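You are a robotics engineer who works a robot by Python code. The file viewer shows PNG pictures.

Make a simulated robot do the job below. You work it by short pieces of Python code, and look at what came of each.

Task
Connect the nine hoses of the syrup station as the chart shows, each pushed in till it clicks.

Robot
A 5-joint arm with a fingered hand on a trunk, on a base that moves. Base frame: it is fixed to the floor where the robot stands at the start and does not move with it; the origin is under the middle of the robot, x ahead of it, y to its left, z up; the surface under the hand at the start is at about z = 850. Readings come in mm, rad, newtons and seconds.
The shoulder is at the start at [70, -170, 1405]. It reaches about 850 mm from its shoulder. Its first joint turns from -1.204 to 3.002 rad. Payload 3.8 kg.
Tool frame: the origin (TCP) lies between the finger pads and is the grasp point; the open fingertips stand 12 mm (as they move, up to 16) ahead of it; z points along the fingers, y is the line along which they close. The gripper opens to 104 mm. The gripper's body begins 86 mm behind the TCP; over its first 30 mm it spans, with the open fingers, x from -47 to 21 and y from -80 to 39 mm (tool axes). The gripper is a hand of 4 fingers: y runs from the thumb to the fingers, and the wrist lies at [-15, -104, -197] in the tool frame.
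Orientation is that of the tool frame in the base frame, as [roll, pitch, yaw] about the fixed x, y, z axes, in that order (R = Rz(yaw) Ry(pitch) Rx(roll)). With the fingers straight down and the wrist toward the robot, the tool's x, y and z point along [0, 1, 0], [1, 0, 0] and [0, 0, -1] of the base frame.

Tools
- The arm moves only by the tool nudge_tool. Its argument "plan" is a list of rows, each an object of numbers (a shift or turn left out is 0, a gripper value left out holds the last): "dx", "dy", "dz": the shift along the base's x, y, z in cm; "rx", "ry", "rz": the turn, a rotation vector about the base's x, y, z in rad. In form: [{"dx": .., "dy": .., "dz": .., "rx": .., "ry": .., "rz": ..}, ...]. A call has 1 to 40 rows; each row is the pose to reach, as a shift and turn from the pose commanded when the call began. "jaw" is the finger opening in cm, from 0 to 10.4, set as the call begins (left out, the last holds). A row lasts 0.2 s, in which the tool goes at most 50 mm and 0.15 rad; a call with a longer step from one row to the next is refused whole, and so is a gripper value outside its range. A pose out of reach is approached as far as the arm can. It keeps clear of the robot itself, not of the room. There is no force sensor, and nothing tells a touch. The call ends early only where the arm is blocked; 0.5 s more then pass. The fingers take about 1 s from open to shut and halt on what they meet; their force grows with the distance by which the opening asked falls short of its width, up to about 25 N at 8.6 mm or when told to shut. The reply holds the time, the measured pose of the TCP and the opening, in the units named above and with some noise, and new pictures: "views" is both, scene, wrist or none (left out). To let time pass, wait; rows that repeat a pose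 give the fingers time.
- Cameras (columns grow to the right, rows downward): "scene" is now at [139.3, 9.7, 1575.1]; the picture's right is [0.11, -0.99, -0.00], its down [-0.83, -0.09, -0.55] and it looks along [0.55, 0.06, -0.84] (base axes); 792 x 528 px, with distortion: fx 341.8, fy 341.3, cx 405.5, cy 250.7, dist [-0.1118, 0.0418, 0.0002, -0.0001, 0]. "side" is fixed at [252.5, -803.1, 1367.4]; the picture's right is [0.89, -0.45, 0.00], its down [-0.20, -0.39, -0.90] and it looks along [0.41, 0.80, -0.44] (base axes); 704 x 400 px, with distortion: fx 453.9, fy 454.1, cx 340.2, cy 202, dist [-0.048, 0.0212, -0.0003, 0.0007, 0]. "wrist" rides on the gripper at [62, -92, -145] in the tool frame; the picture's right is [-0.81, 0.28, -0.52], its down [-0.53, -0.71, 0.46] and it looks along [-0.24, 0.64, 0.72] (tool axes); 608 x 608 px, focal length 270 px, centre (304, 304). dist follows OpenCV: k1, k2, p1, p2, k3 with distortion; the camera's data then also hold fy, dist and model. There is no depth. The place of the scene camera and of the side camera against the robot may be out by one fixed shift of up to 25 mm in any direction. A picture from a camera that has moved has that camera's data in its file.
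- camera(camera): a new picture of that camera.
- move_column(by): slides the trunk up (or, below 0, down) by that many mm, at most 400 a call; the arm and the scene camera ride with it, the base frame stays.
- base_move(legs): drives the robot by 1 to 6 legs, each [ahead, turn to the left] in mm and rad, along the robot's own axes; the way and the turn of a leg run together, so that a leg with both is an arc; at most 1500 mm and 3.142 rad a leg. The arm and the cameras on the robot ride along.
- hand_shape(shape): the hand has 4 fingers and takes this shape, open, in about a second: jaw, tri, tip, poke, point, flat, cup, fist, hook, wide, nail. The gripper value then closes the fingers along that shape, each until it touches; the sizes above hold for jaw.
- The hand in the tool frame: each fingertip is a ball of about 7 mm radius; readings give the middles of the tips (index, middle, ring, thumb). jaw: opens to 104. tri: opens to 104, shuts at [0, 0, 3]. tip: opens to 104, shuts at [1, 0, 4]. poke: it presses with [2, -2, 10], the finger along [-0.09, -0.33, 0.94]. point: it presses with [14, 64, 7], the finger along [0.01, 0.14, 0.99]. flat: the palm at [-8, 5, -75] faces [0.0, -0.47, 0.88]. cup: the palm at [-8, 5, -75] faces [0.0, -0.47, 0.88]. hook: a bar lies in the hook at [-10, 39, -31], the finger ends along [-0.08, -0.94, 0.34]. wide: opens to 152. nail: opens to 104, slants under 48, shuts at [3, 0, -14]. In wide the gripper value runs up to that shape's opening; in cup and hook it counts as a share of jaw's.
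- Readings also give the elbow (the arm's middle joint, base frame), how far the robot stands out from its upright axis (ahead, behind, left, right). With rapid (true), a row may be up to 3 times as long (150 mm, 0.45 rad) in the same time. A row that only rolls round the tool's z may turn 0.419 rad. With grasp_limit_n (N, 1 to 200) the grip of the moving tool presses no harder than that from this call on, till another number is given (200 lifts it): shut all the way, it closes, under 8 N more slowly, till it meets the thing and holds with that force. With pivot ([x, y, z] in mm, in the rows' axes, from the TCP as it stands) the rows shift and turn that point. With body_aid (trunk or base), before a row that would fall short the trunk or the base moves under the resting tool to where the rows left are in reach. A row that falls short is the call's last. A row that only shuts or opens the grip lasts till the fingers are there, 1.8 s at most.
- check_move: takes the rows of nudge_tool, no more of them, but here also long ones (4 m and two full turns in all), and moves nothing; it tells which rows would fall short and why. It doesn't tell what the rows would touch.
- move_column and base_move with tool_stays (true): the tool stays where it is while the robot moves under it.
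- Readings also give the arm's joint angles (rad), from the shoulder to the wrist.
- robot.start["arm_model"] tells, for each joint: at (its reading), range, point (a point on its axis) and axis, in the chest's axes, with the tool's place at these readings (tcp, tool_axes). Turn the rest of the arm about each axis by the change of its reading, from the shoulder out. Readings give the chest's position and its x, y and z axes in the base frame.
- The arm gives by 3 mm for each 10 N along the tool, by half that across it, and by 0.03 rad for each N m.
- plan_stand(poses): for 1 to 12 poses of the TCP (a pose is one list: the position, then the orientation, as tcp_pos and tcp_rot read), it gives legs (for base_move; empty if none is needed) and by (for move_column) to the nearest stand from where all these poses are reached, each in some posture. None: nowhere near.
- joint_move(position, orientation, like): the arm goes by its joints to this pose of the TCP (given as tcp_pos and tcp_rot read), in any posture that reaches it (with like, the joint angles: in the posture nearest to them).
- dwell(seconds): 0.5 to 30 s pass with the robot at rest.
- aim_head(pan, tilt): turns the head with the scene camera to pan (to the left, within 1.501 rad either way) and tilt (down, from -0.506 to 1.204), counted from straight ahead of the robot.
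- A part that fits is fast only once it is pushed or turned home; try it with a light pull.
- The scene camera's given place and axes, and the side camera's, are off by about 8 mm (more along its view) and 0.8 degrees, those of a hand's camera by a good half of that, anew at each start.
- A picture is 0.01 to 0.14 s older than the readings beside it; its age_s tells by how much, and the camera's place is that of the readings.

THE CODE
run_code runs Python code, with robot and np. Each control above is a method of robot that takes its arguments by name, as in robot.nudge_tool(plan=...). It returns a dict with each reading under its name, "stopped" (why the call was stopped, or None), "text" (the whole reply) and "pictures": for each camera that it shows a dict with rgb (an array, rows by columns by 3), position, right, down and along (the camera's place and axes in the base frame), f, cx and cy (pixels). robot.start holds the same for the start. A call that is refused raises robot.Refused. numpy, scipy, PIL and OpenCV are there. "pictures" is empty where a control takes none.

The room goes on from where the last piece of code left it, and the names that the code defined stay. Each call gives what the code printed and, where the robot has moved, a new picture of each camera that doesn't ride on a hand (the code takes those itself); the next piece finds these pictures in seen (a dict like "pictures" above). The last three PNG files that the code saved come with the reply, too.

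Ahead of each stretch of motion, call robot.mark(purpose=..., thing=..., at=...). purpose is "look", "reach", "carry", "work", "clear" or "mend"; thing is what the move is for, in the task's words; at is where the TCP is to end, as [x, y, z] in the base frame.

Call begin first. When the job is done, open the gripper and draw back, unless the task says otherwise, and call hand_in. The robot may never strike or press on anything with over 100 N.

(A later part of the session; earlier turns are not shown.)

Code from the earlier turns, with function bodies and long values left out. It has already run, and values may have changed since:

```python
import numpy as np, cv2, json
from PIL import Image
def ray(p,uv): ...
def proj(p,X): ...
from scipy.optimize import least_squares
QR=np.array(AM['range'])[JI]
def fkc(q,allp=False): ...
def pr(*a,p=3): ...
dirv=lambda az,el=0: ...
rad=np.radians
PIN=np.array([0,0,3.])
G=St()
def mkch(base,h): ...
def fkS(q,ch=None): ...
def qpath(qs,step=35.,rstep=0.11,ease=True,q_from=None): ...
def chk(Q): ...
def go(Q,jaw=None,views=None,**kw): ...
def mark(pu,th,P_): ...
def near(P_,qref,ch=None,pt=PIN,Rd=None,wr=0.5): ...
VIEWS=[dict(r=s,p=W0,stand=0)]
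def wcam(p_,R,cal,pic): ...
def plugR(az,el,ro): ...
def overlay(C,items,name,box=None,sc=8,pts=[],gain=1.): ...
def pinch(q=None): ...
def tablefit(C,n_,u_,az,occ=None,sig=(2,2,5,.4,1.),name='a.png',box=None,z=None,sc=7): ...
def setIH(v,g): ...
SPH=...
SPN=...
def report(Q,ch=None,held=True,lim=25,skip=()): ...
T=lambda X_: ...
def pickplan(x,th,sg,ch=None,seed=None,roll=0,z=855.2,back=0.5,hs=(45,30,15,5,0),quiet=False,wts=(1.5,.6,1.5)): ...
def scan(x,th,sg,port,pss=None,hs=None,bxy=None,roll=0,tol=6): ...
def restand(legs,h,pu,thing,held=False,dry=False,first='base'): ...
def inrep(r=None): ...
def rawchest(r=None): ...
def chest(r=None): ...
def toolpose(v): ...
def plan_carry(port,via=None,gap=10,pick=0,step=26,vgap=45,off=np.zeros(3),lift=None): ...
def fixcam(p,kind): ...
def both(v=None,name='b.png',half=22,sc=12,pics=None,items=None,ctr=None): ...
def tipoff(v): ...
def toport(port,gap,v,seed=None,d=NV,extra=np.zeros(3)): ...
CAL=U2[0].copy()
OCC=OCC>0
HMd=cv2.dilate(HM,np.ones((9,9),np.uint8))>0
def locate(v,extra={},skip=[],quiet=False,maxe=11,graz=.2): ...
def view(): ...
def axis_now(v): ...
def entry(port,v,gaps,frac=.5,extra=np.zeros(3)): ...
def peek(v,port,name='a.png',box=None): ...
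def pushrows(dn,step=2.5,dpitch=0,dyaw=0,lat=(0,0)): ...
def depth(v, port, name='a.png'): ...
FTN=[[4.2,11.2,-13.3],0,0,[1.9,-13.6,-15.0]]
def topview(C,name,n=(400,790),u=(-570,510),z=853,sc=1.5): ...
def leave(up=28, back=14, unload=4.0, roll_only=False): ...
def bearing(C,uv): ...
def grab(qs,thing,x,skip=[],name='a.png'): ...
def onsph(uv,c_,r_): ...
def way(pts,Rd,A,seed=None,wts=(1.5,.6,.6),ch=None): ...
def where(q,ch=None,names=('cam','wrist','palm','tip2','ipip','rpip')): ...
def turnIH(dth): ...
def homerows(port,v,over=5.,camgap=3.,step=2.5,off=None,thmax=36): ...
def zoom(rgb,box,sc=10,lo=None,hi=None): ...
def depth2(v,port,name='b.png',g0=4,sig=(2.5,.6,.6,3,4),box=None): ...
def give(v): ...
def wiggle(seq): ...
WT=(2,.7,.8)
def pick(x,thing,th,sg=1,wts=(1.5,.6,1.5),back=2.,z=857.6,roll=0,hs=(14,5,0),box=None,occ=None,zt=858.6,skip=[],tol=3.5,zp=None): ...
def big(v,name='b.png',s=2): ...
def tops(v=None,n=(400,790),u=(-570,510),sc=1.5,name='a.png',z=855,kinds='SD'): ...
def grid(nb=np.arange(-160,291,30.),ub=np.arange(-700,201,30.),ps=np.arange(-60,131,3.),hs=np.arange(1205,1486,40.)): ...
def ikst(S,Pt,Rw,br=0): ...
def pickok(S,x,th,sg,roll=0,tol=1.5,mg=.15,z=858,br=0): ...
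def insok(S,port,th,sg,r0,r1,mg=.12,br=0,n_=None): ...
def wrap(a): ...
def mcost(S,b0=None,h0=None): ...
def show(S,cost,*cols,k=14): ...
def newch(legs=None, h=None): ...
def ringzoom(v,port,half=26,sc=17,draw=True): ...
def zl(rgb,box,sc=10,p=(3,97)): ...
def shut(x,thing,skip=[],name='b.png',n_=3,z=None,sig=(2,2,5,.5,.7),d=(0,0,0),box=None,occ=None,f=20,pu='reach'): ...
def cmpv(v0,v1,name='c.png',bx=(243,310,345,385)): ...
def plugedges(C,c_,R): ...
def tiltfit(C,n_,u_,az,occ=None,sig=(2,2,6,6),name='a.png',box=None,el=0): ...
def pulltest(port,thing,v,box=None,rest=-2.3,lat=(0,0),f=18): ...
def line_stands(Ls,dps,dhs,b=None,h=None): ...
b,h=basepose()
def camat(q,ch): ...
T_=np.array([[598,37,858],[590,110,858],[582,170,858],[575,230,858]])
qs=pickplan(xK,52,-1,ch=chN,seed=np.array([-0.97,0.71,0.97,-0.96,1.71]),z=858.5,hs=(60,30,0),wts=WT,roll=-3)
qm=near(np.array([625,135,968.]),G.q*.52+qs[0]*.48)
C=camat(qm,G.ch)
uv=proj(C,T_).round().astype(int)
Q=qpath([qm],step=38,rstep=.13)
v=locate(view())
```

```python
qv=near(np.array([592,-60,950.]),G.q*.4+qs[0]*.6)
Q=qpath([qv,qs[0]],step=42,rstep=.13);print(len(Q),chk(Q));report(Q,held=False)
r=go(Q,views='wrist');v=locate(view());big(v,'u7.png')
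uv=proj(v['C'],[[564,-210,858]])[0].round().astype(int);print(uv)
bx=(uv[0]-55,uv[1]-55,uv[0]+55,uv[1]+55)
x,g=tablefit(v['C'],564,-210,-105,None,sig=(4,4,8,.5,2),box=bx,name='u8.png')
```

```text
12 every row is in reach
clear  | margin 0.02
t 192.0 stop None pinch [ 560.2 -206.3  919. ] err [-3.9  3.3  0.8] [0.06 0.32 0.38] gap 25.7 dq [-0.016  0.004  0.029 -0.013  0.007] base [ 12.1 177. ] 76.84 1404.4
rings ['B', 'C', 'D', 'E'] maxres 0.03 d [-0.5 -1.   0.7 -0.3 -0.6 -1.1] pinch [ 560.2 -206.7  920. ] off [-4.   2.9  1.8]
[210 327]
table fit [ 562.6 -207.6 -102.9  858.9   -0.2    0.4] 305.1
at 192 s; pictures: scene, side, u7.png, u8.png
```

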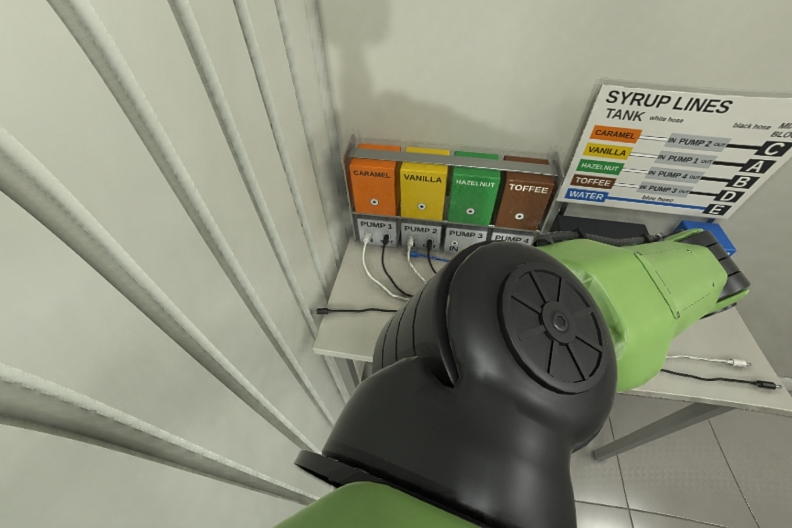

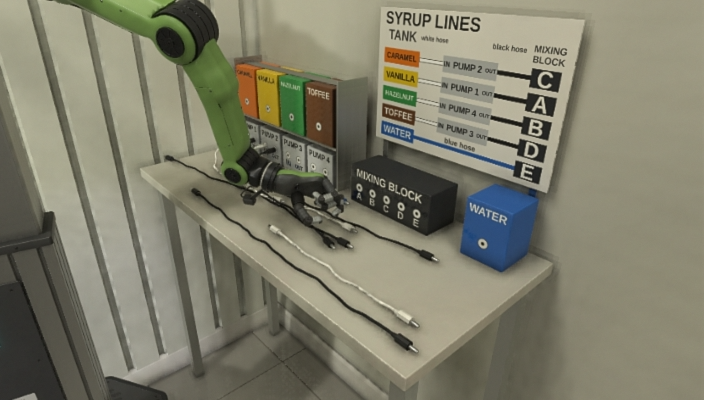

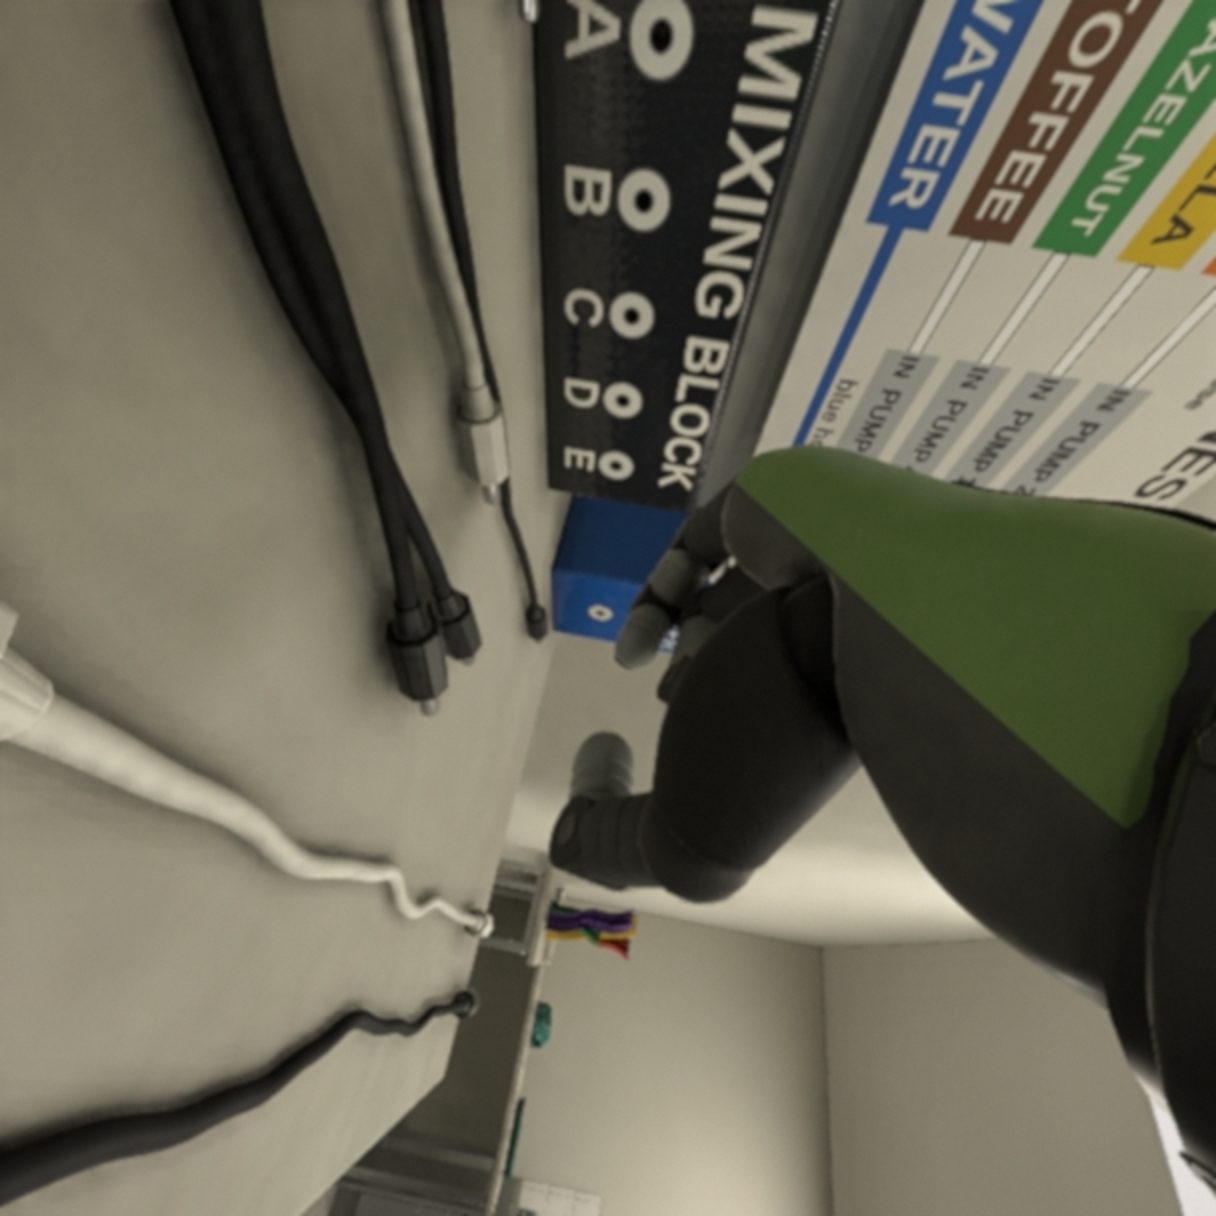

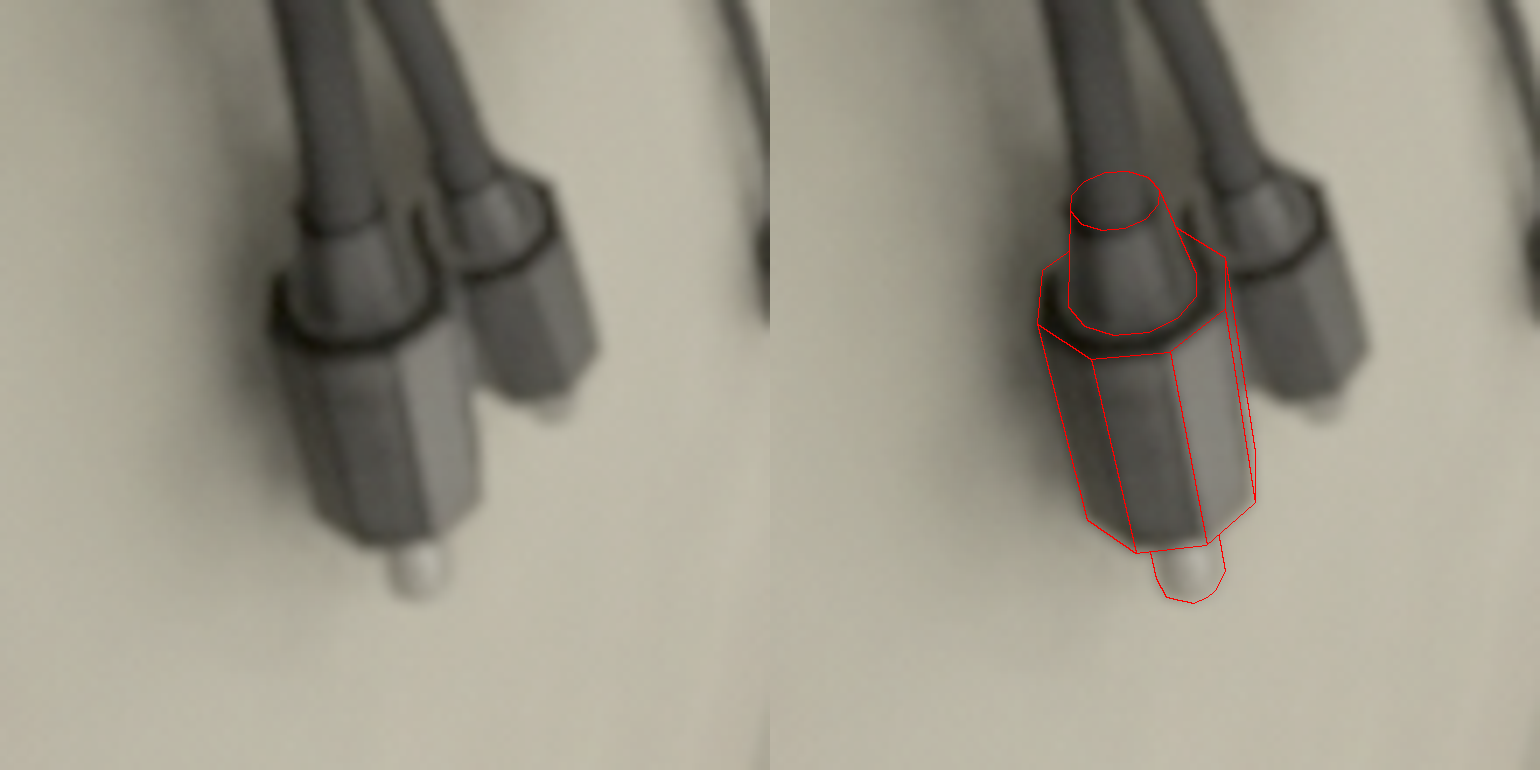

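```python
xK=x.copy()
uv=proj(v['C'],[[590,-237,858]])[0].round().astype(int)
x2,g2=tablefit(v['C'],590,-237,-92,None,sig=(4,4,8,.5,2),box=(uv[0]-35,uv[1]-35,uv[0]+35,uv[1]+35),name='u9.png');xK2=x2.copy()
def capd(q,x,ch=None,off=np.zeros(3),hose=40):
    p_,R=fkS(q,ch);P_=SPH[:,:3]@R.T+p_+off;A=plugR(rad(x[2]),0,0);d=(P_-[x[0],x[1],x[3] if len(x)>3 else 858])@A;o=[]
    for a0,a1,r_ in((-12.7,12.7,8),(-23,-12.7,4.5),(-23-hose,-23,2.5),(12.7,28.5,3.1)):
        e=d.copy();e[:,0]-=e[:,0].clip(a0,a1);o.append(np.linalg.norm(e,axis=1)-r_-SPH[:,3])
    o=np.array(o);return {SPN[j]:(round(o[:,j].min(),1),'bRhn'[o[:,j].argmin()]) for j in np.nonzero(o.min(0)<6)[0]}
OFFm=v['off'].copy()
for back,ro in ((3,-3),(6,-3),(6,0),(8,0)):
    xx=xK.copy();xx[:2]-=OFFm[:2];qq=pickplan(xx,52,-1,z=860-OFFm[2],hs=(14,5,0),wts=WT,roll=ro,back=back);print(capd(qq[-1],xK2,off=OFFm));where(qq[-1],None,('cam','itip','idip','ttip','tip2','mdip','rdip'))
```

```text
table fit [ 587.  -229.6  -88.5  857.9    1.3    0.3] 294.0
pick q [-0.97  0.71  0.97 -0.95  1.63] err roll,pitch,yaw [0.3 0.4 1.8] 0.04
{'itip': (np.float64(-1.2), 'R'), 'idip': (np.float64(-3.0), 'R')}
{'cam': [497.0, -44.0, 886.0], 'itip': [580.0, -210.0, 859.0], 'idip': [596.0, -208.0, 863.0], 'ttip': [555.0, -205.0, 859.0], 'tip2': [534.0, -198.0, 859.0], 'mdip': [578.0, -203.0, 880.0], 'rdip': [574.0, -209.0, 898.0]}
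pick q [-0.97  0.72  0.98 -0.96  1.63] err roll,pitch,yaw [0.3 0.4 2. ] 0.05
{'itip': (np.float64(-1.5), 'R'), 'idip': (np.float64(-1.8), 'R')}
{'cam': [497.0, -41.0, 886.0], 'itip': [581.0, -207.0, 859.0], 'idip': [596.0, -205.0, 863.0], 'ttip': [555.0, -202.0, 859.0], 'tip2': [534.0, -195.0, 859.0], 'mdip': [579.0, -201.0, 880.0], 'rdip': [574.0, -206.0, 898.0]}
pick q [-0.95  0.71  0.96 -0.99  1.67] err roll,pitch,yaw [-0.  -0.1 -0.3] 0.01
{'itip': (np.float64(-1.3), 'R'), 'idip': (np.float64(-1.2), 'R')}
{'cam': [503.0, -38.0, 883.0], 'itip': [581.0, -208.0, 859.0], 'idip': [596.0, -207.0, 865.0], 'ttip': [555.0, -202.0, 858.0], 'tip2': [535.0, -194.0, 857.0], 'mdip': [578.0, -201.0, 881.0], 'rdip': [572.0, -206.0, 898.0]}
pick q [-0.95  0.71  0.97 -0.99  1.67] err roll,pitch,yaw [-0.  -0.1 -0.2] 0.01
{'itip': (np.float64(-1.2), 'R'), 'idip': (np.float64(-0.3), 'R')}
{'cam': [503.0, -36.0, 883.0], 'itip': [581.0, -206.0, 859.0], 'idip': [596.0, -205.0, 865.0], 'ttip': [556.0, -200.0, 858.0], 'tip2': [535.0, -192.0, 857.0], 'mdip': [578.0, -199.0, 881.0], 'rdip': [573.0, -204.0, 898.0]}
at 192 s; pictures: u9.png
```

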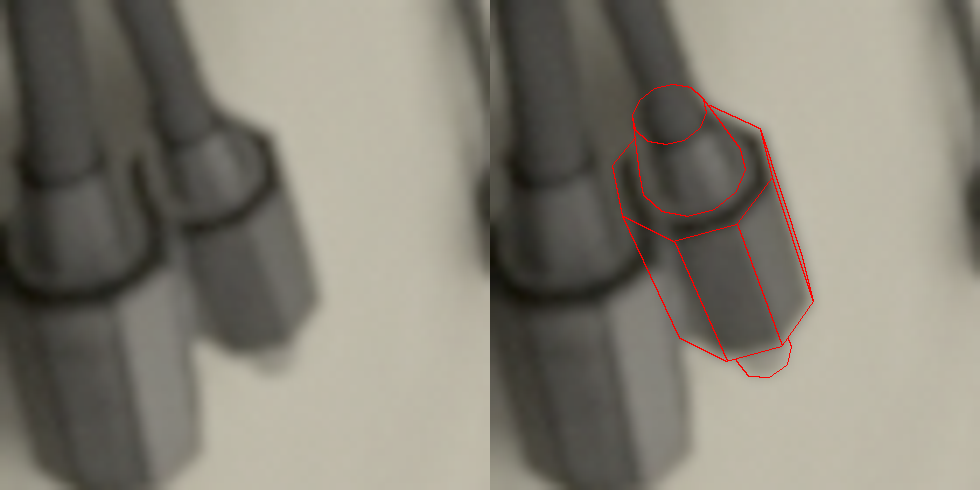

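```python
xx=xK.copy();xx[:2]-=OFFm[:2];xx[0]-=1.5
for ro in (0,-2):
    qq=pickplan(xx,52,-1,z=860-OFFm[2],hs=(14,5,0),wts=WT,roll=ro,back=6.5)
    p_,R=fkS(qq[-1]);C=wcam(p_+OFFm,R,CAL,v['p'])
    for nm,uv,pt in (('knuckle',(275.3,418),(2.5,-36,-18)),('ttip',(286,383),FTN[3]),('itip',(307.5,323),FTN[0])):
        o,d=ray(C,np.array(uv,float));d/=np.linalg.norm(d);L=np.linalg.norm(p_+OFFm+R@np.array(pt)-o);print(nm,(o+d*L).round(1),round(L))
    print('cam',C['position'])
Image.fromarray(zoom(v['C']['rgb'],(255,280,375,460),6)).save('v1.png')
```

```text
pick q [-0.95  0.71  0.97 -0.99  1.67] err roll,pitch,yaw [-0.1 -0.1 -0.4] 0.01
knuckle [ 522.3 -189.7  849.9] 142
ttip [ 541.4 -199.   850.2] 154
itip [ 579.5 -201.5  856.8] 167
cam [508.77 -52.33 882.38]
pick q [-0.97  0.71  0.98 -0.97  1.65] err roll,pitch,yaw [0.2 0.3 1.1] 0.03
knuckle [ 521.7 -190.7  851.1] 142
ttip [ 541.  -199.5  850.8] 154
itip [ 579.4 -201.1  856.2] 167
cam [505.59 -53.81 884.17]
at 192 s; pictures: v1.png
```

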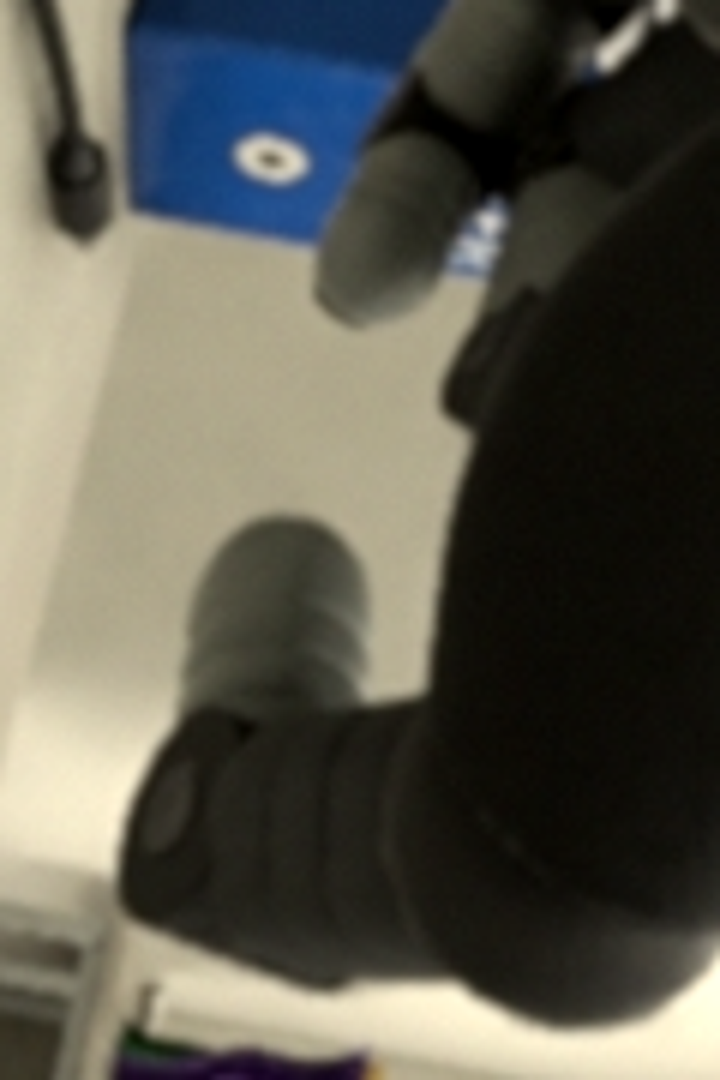

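```python
G.th=52;G.sg=-1
qq=pickplan(xx,52,-1,z=860.2-OFFm[2],hs=(22,6,0),wts=WT,roll=-2,back=6.5);Q=qpath(qq,step=16);print(len(Q));report(Q,held=False,lim=16)
mark('reach','black hose (twisted round the white one), right plug',fkS(Q[-1])[0]);r=go(Q,views='wrist');v=locate(view());Tp,TR=v['T']
print('tips',[(Tp+TR@np.array(r['fingertips'][i])).round(1) for i in (0,3)])
gK=(np.array([xK[0],xK[1],xK[3]]),plugR(rad(xK[2]),0,xK[5]))
BM=(265,305,345,400);overlay(v['C'],[gK],'v2.png',box=BM,sc=9,gain=1.6)
```

```text
pick q [-0.97  0.71  0.98 -0.97  1.65] err roll,pitch,yaw [0.2 0.3 1.2] 0.03
6
clear table/tip2:-1@5 table/ttip:1@5 table/itip:2@5 table/idip:7@5 table/imid:13@5 | margin 0.02
t 193.8 stop None pinch [ 562.6 -199.5  862. ] err [-3.8  4.6  3.5] [ 0.04 -0.08  0.44] gap 26.6 dq [-0.026  0.008  0.042 -0.02   0.015] base [ 12.1 177. ] 76.84 1404.4
rings ['B', 'C', 'D'] maxres 0.02 d [-0.7 -0.8  0.3  0.1 -0.4 -0.7] pinch [ 563.4 -200.7  862.5] off [-3.   3.4  4.1]
tips [array([ 584.1, -205.2,  865.7]), array([ 544. , -196.6,  862. ])]
at 194 s; pictures: scene, side, v2.png
```

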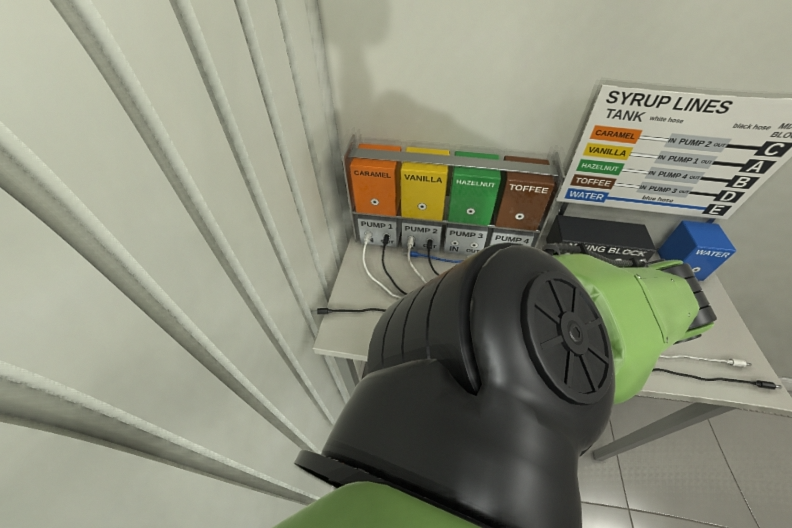

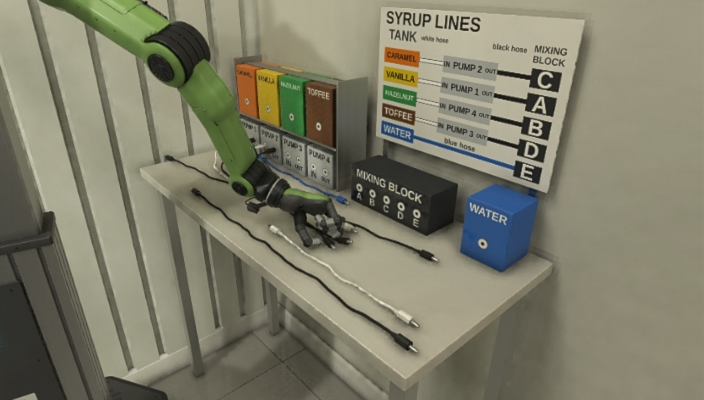

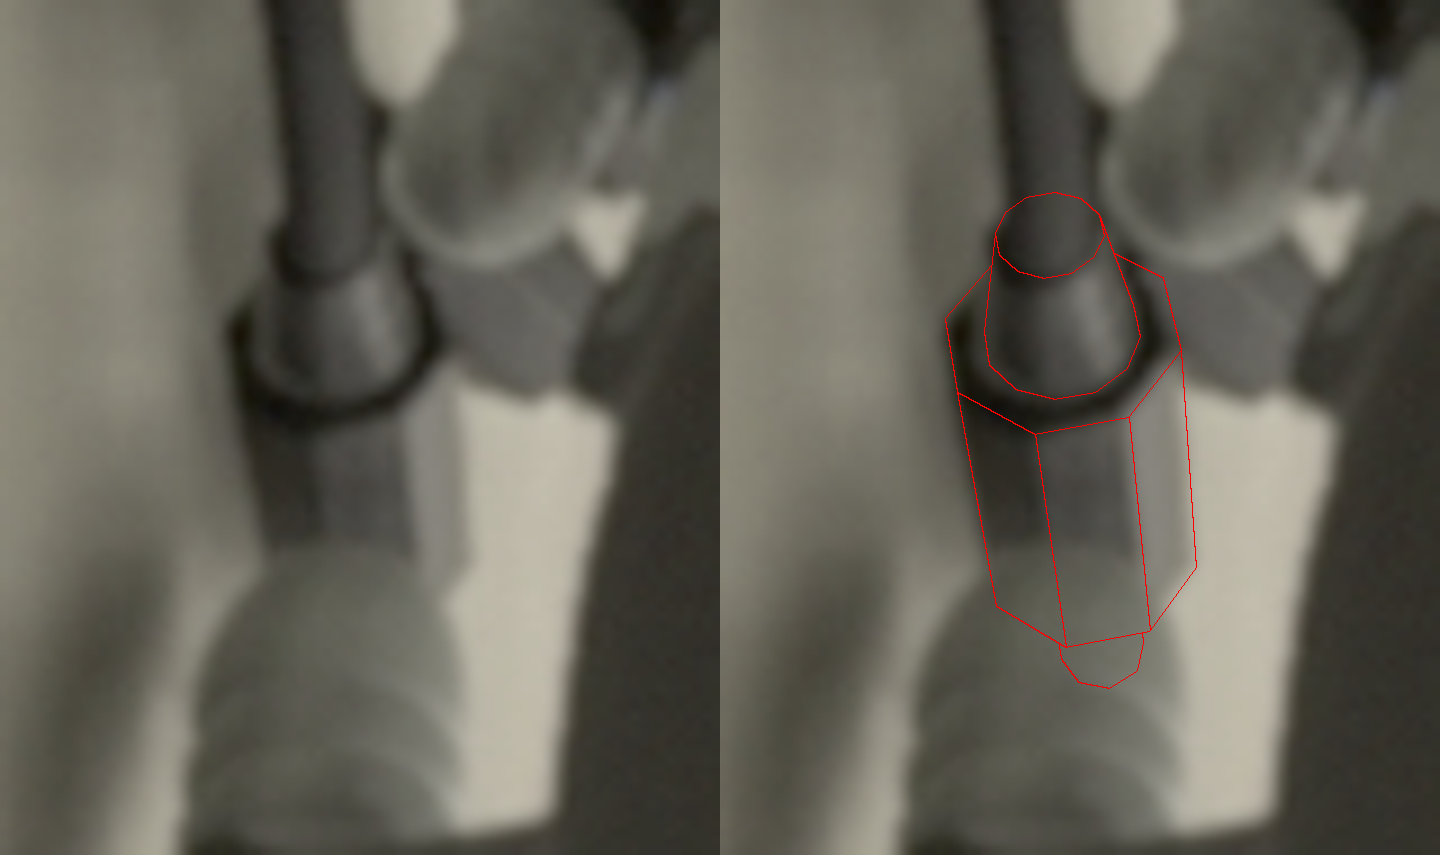

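```python
A=plugR(rad(xK[2]),0,0);P0=pinch(G.q)
q1=near(P0+A@[1,-4.5,0],G.q,wr=2);q2=near(P0+A@[2,-9.5,-.5],q1,wr=2)
r=go([q1,q2],views='wrist');v=locate(view());Tp,TR=v['T']
tp=[(Tp+TR@np.array(r['fingertips'][i])).round(1) for i in (0,3)];print('tips',tp)
ims=[zoom(v['C']['rgb'],BM,8)]
if tp[0][2]<863.5:
    r=go([q2]*3,jaw=0,grasp_limit_n=6,views='wrist');v=locate(view());Tp,TR=v['T']
    print('tips',[(Tp+TR@np.array(r['fingertips'][i])).round(1) for i in (0,3)],r['fingertips']);ims.append(zoom(v['C']['rgb'],BM,8))
Image.fromarray(np.hstack(ims)).save('v3.png')
```

```text
t 194.8 stop None pinch [ 552.9 -202.5  860.5] err [-3.8  1.4  2.7] [-0.04  0.38  0.5 ] gap 24.0 dq [-0.025  0.005  0.037 -0.013  0.008] base [ 12.1 177. ] 76.84 1404.4
rings ['B', 'C', 'D'] maxres 0.01 d [-0.3 -0.7  0.5  0.2 -0.5 -0.6] pinch [ 552.9 -201.8  860.4] off [-3.9  2.1  2.5]
tips [array([ 573.7, -208.2,  861.1]), array([ 533.5, -197.7,  860.2])]
t 197.0 stop None pinch [ 553.1 -202.4  860.8] err [-3.7  1.6  2.9] [0.06 0.31 0.43] gap 9.9 dq [-0.025  0.005  0.037 -0.013  0.01 ] base [ 12.1 177. ] 76.84 1404.4
rings ['B', 'C', 'D'] maxres 0.02 d [-0.2 -0.7  0.4 -0.4 -0.4 -0.6] pinch [ 553.1 -201.6  860.6] off [-3.7  2.3  2.6]
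tips [array([ 565.7, -205. ,  860.5]), array([ 541.1, -198.6,  860.8])] [[3.3, 11.7, -13.1], [-8.7, -4.8, -57.1], [-24.4, -5.9, -63.3], [2.4, -13.6, -15.4]]
at 197 s; pictures: scene, side, v3.png
```

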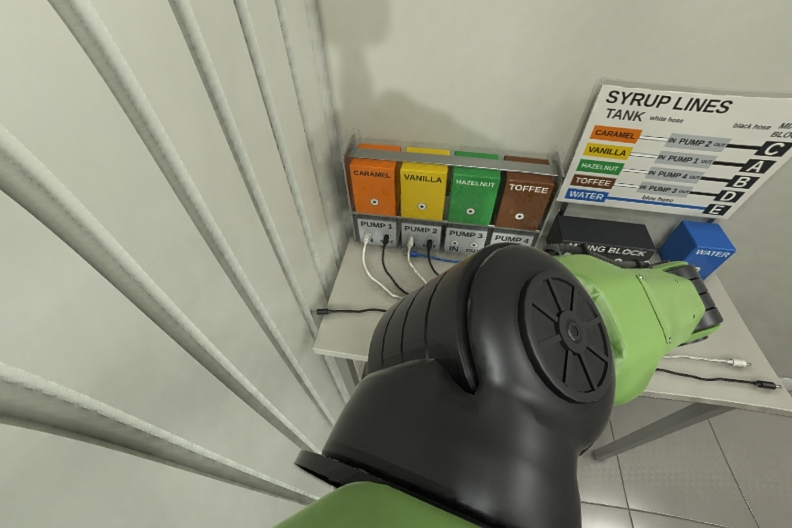

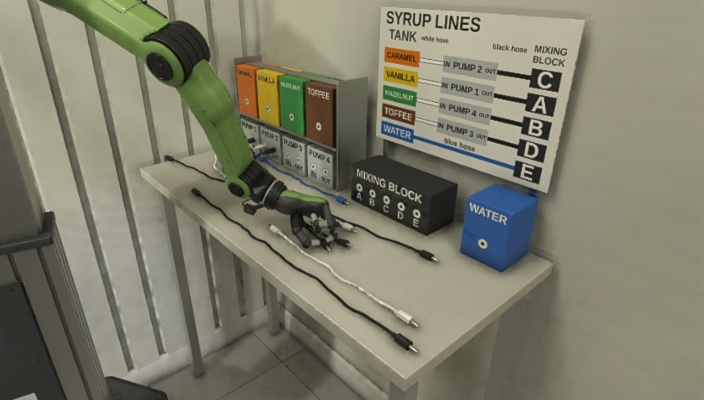

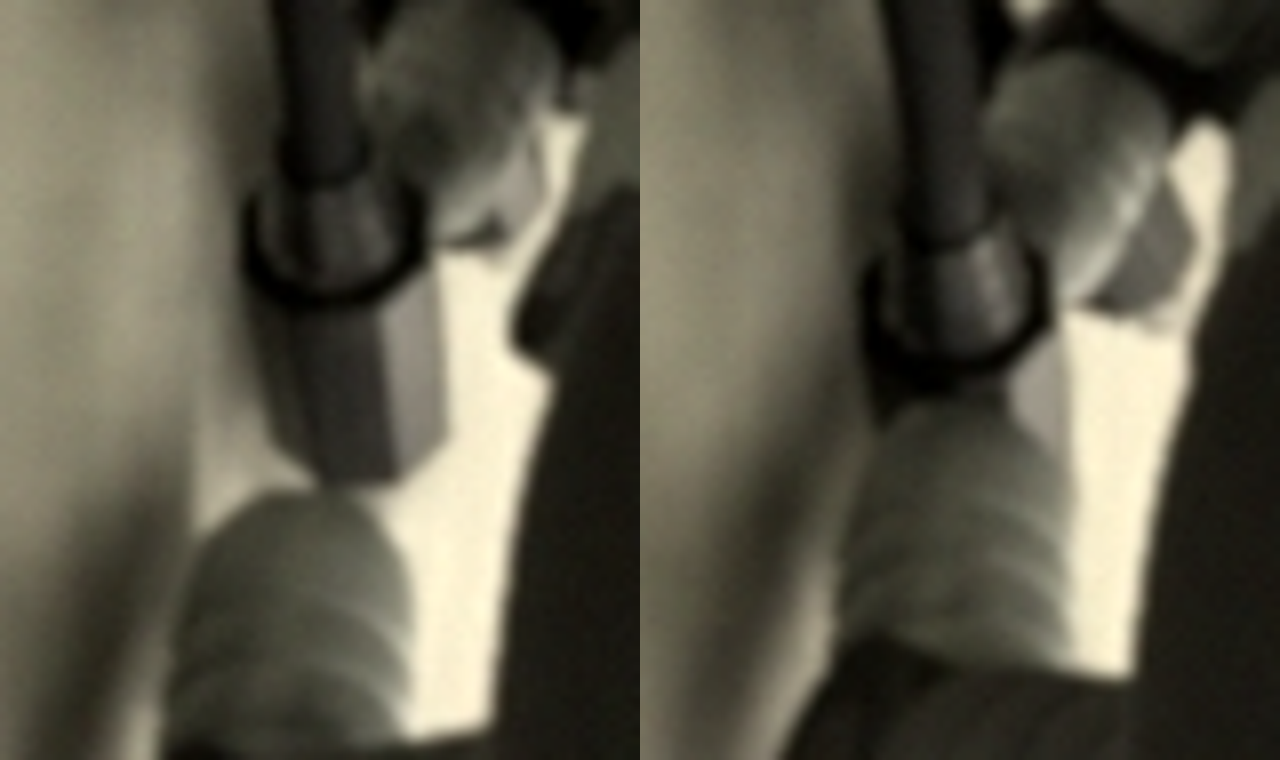

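```python
Tp,TR=v['T'];ft=np.array(r['fingertips']);ti,tt=Tp+TR@ft[0],Tp+TR@ft[3];m_=(ti+tt)/2;azp=np.degrees(np.arctan2(*(ti-tt)[[1,0]]))-90;print(m_,azp)
c0=m_+5*dirv(rad(azp))
x,g=tablefit(v['C'],c0[0],c0[1],azp,OCC,sig=(3,3,5,.4,1),box=BM,name='v4.png',sc=9);setIH(v,g);inrep();G.ref=(v,G.c.copy(),G.Rp.copy())
im=zoom(v['C']['rgb'],BM,8).copy();mk=np.kron(OCC[BM[1]:BM[3],BM[0]:BM[2]],np.ones((8,8)))>0;im[mk,0]=np.minimum(255,im[mk,0].astype(int)+60);Image.fromarray(im).save('v5.png')
# peel path
q=G.q.copy();way=[]
for P_ in ((553,-203,885),(555,-195,960),(555,-140,1080),(550,-60,1190),(535,0,1270)):
    q=near(np.array(P_,float),q,wr=.25);way.append(q);p_,R=fkS(q);a_=R@G.ax;pr(P_,q,'az',round(np.degrees(np.arctan2(a_[1],a_[0]))),'el',round(np.degrees(np.arcsin(a_[2]))),p=2);where(q,None,('cam','wrist'))
```

```text
[ 553.36 -201.79  860.67] -104.67508368955745
table fit [ 552.3 -207.   -99.8  858.1    1.3    0.5] 214.4
plug centre vs tips (fwd,left,up) [ 5.2  0.3 -2.7] yaw 4.8 theta 51.1 tip dist 25.4
(553, -203, 885) [-1.07  0.74  1.16 -1.12  1.67] az -99 el 6
{'cam': [481.0, -38.0, 900.0], 'wrist': [467.0, -42.0, 991.0]}
(555, -195, 960) [-1.11  0.79  1.31 -1.56  1.62] az -103 el 22
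{'cam': [489.0, -33.0, 917.0], 'wrist': [467.0, -9.0, 1002.0]}
(555, -140, 1080) [-1.11  0.88  1.45 -1.97 -0.11] az -16 el 44
{'cam': [423.0, -30.0, 1027.0], 'wrist': [476.0, 44.0, 1016.0]}
(550, -60, 1190) [-1.11  1.01  1.41 -1.97 -0.58] az -2 el 29
{'cam': [475.0, 2.0, 1081.0], 'wrist': [521.0, 67.0, 1034.0]}
(535, 0, 1270) [-1.11  1.15  1.32 -1.97 -0.58] az 6 el 36
{'cam': [531.0, 22.0, 1105.0], 'wrist': [576.0, 87.0, 1059.0]}
at 197 s; pictures: v4.png, v5.png
```

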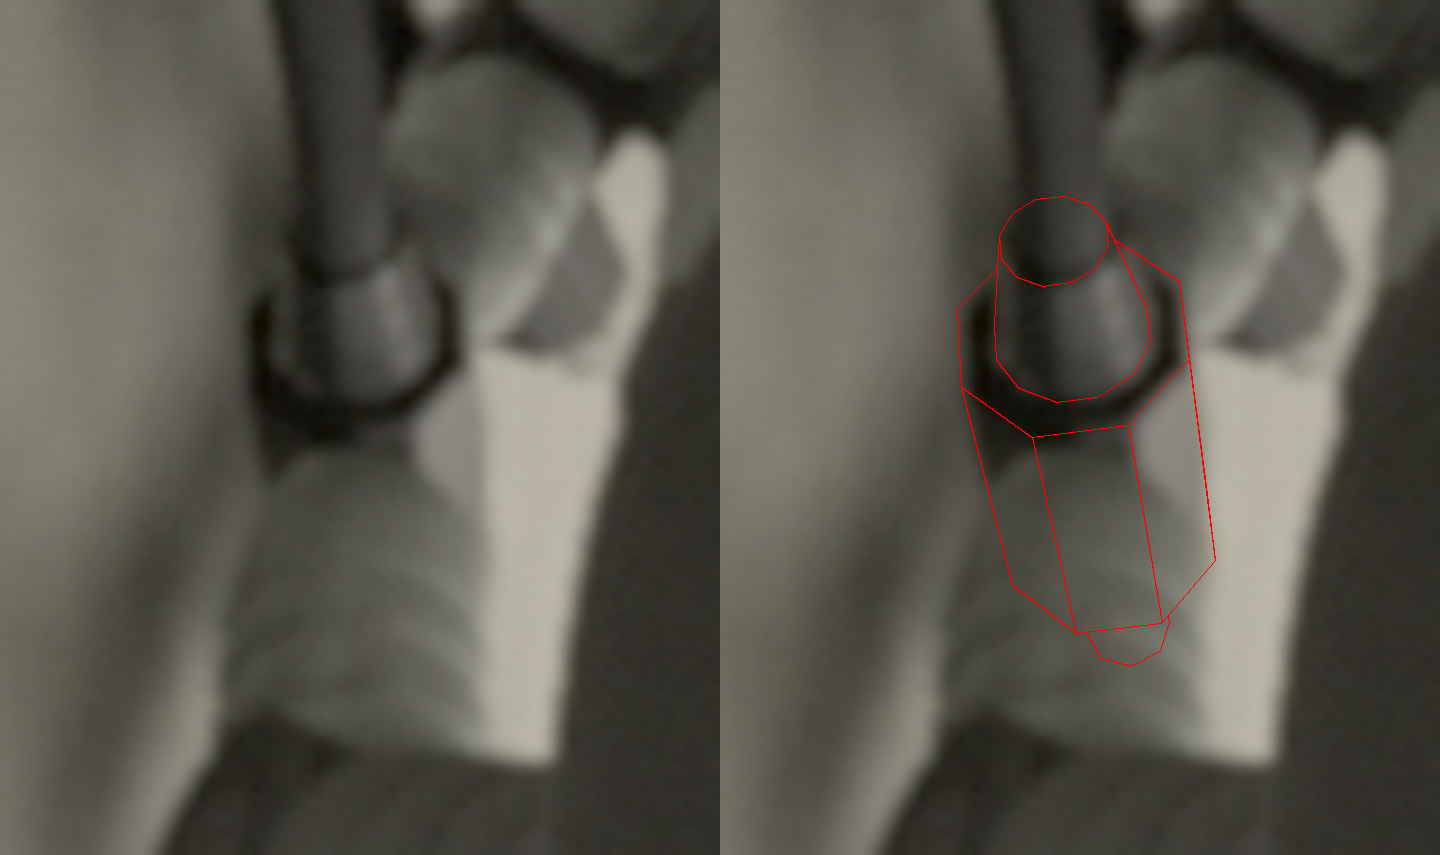

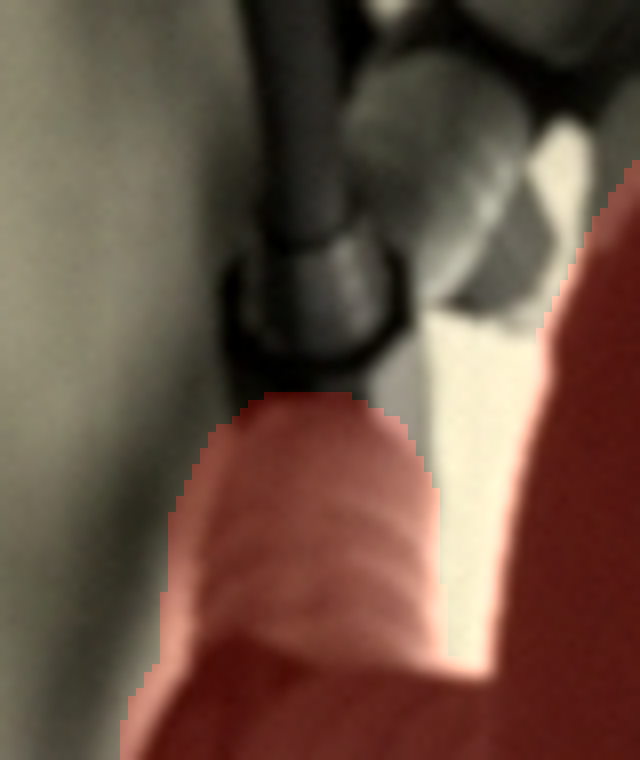

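```python
def near2(P_,qref,w=(1,1,1,1,4),ch=None,mg=.08):
    def f(q):
        p,R=fkS(q,ch);return np.r_[(p+R@PIN-P_)*.5,10*np.array(w)*(q-qref)]
    so=least_squares(f,np.clip(qref,QR[:,0]+mg+.01,QR[:,1]-mg-.01),bounds=(QR[:,0]+mg,QR[:,1]-mg));return so.x
def desc(q,ch=None):
    p_,R=fkS(q,ch);a_=R@G.ax;c_,Rc=ch or chest();ps=fkc(q,True)[2]
    return 'q %s pinch %s az %d el %d roll %d cam %s wrist %s elbow %s'%(np.round(q,2),(p_+R@PIN).round(),np.degrees(np.arctan2(a_[1],a_[0])),np.degrees(np.arcsin(a_[2])),np.degrees(np.arcsin(-R[2,1])),(p_+R@SPH[SPN.index('cam'),:3]).round(),(p_+R@SPH[SPN.index('wrist'),:3]).round(),(Rc@ps[2]+c_).round())
for hh in (1404.4,1484):
    ch=mkch(b,hh);q=G.q.copy();print(hh)
    for P_ in ((553,-203,885),(555,-210,960),(560,-200,1080),(560,-180,1190),(560,-150,1280),(560,-100,1330),(560,-50,1350),(560,0,1350)):
        q=near2(np.array(P_,float),q,ch=ch);print(P_,desc(q,ch))
```

```text
1404.4
(553, -203, 885) q [-1.06  0.73  1.15 -1.13  1.66] pinch [ 553. -203.  884.] az -99 el 6 roll -5 cam [482. -38. 898.] wrist [468. -42. 989.] elbow [ 368.  -45. 1256.]
(555, -210, 960) q [-1.07  0.77  1.22 -1.55  1.65] pinch [ 556. -211.  959.] az -106 el 21 roll -17 cam [501. -46. 910.] wrist [474. -20. 995.] elbow [ 378.  -42. 1262.]
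(560, -200, 1080) q [-1.07  0.85  1.15 -1.93  1.57] pinch [ 573. -213. 1066.] az -123 el 38 roll -31 cam [547. -78. 948.] wrist [ 513.  -19. 1010.] elbow [ 400.  -29. 1272.]
(560, -180, 1190) q [-0.48  0.99  0.11 -1.93  1.39] pinch [ 584. -206. 1176.] az -172 el 22 roll -60 cam [ 686. -122. 1053.] wrist [ 673.  -38. 1087.] elbow [ 456.   84. 1226.]
(560, -150, 1280) q [-0.59  1.11  0.11 -1.93  1.01] pinch [ 612. -200. 1262.] az 177 el 33 roll -51 cam [ 700. -131. 1121.] wrist [ 708.  -46. 1156.] elbow [ 475.   79. 1263.]
(560, -100, 1330) q [-0.59  1.22  0.11 -1.93  0.53] pinch [ 637. -164. 1314.] az 171 el 47 roll -35 cam [ 708.  -89. 1166.] wrist [ 744.  -17. 1209.] elbow [ 495.   95. 1292.]
(560, -50, 1350) q [-0.43  1.33  0.11 -1.93  0.11] pinch [ 660. -120. 1335.] az -175 el 59 roll -15 cam [ 720.  -14. 1203.] wrist [ 776.   36. 1256.] elbow [ 512.  124. 1319.]
(560, 0, 1350) q [ 0.02  1.47  0.11 -1.93 -0.19] pinch [ 683.  -73. 1331.] az -137 el 46 roll 13 cam [ 747.   84. 1270.] wrist [ 805.   98. 1339.] elbow [ 529.  159. 1369.]
1484
(553, -203, 885) q [-0.82  0.64  0.75 -0.73  1.66] pinch [ 552. -202.  887.] az -103 el -7 roll -2 cam [493. -40. 940.] wrist [ 478.  -64. 1028.] elbow [ 349.  -15. 1278.]
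(555, -210, 960) q [-0.99  0.71  1.05 -1.13  1.66] pinch [ 556. -211.  959.] az -102 el 6 roll -8 cam [493. -42. 966.] wrist [ 475.  -43. 1057.] elbow [ 364.  -38. 1319.]
(560, -200, 1080) q [-1.07  0.81  1.25 -1.75  1.65] pinch [ 561. -201. 1079.] az -112 el 27 roll -24 cam [ 516.  -44. 1002.] wrist [ 483.   -5. 1079.] elbow [ 388.  -36. 1346.]
(560, -180, 1190) q [-1.07  0.89  1.13 -1.93  1.45] pinch [ 589. -207. 1161.] az -123 el 43 roll -27 cam [ 558.  -79. 1037.] wrist [ 530.  -16. 1097.] elbow [ 410.  -23. 1356.]
(560, -150, 1280) q [-1.07  0.98  0.93 -1.93  0.99] pinch [ 626. -213. 1242.] az -140 el 65 roll -18 cam [ 590. -120. 1091.] wrist [ 590.  -37. 1132.] elbow [ 432.   -6. 1367.]
(560, -100, 1330) q [-0.38  1.14  0.11 -1.93  0.58] pinch [ 621. -152. 1305.] az -176 el 47 roll -27 cam [ 696.  -51. 1175.] wrist [ 731.   11. 1232.] elbow [ 488.  111. 1342.]
(560, -50, 1350) q [-0.22  1.23  0.11 -1.93  0.18] pinch [ 645. -110. 1319.] az -158 el 55 roll -5 cam [ 708.   20. 1210.] wrist [ 763.   58. 1273.] elbow [ 505.  137. 1367.]
(560, 0, 1350) q [ 0.06  1.29  0.11 -1.93 -0.12] pinch [ 666.  -60. 1311.] az -130 el 48 roll 18 cam [ 722.  100. 1252.] wrist [ 788.  111. 1315.] elbow [ 519.  166. 1393.]
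at 197 s; pictures: none, as the robot has not moved
```

```python
q=G.q.copy();way=[]
for P_ in ((556,-204,880),(562,-212,950),(600,-222,1085)):
    q=near2(np.array(P_,float),q,mg=.07);way.append(q);print(desc(q))
Q=np.vstack([[G.q],qpath(way,step=26,rstep=.1)]);print(len(Q),chk(Q));report(Q[2:],lim=20)
mark('mend','black hose: lift it off the white tail',fkS(Q[-1])[0]);r=go(Q,grasp_limit_n=12,views='both');v=view()
Image.fromarray(np.hstack([zl(v_['C']['rgb'],BM,8,(1,99)) for v_ in(G.ref[0],v)])).save('v6.png')
Image.fromarray(zoom(r['pictures']['scene']['rgb'],(300,200,660,400),4)).save('v7.png')
D=robot.camera(camera='side')['pictures']['side'];Image.fromarray(zoom(D['rgb'],(150,110,390,270),6)).save('v8.png')
```

```text
q [-1.04  0.73  1.11 -1.1   1.66] pinch [ 556. -204.  880.] az -99 el 5 roll -5 cam [485. -39. 896.] wrist [472. -44. 986.] elbow [ 367.  -44. 1252.]
q [-1.08  0.78  1.2  -1.46  1.66] pinch [ 563. -213.  949.] az -104 el 19 roll -15 cam [501. -47. 911.] wrist [477. -27. 997.] elbow [ 379.  -42. 1265.]
q [-1.08  0.89  1.08 -1.88  1.65] pinch [ 600. -222. 1084.] az -124 el 35 roll -36 cam [579. -89. 965.] wrist [ 535.  -32. 1022.] elbow [ 409.  -24. 1278.]
13 every row is in reach
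clear  | margin 0.07
t 200.3 stop None pinch [ 597.7 -220.  1084.4] err [-2.6  2.4  0.1] [-0.06  0.28  0.45] gap 8.7 dq [-0.011  0.002  0.02  -0.01   0.003] base [ 12.1 177. ] 76.84 1404.4
at 202 s; pictures: scene, side, v6.png, v7.png, v8.png
```

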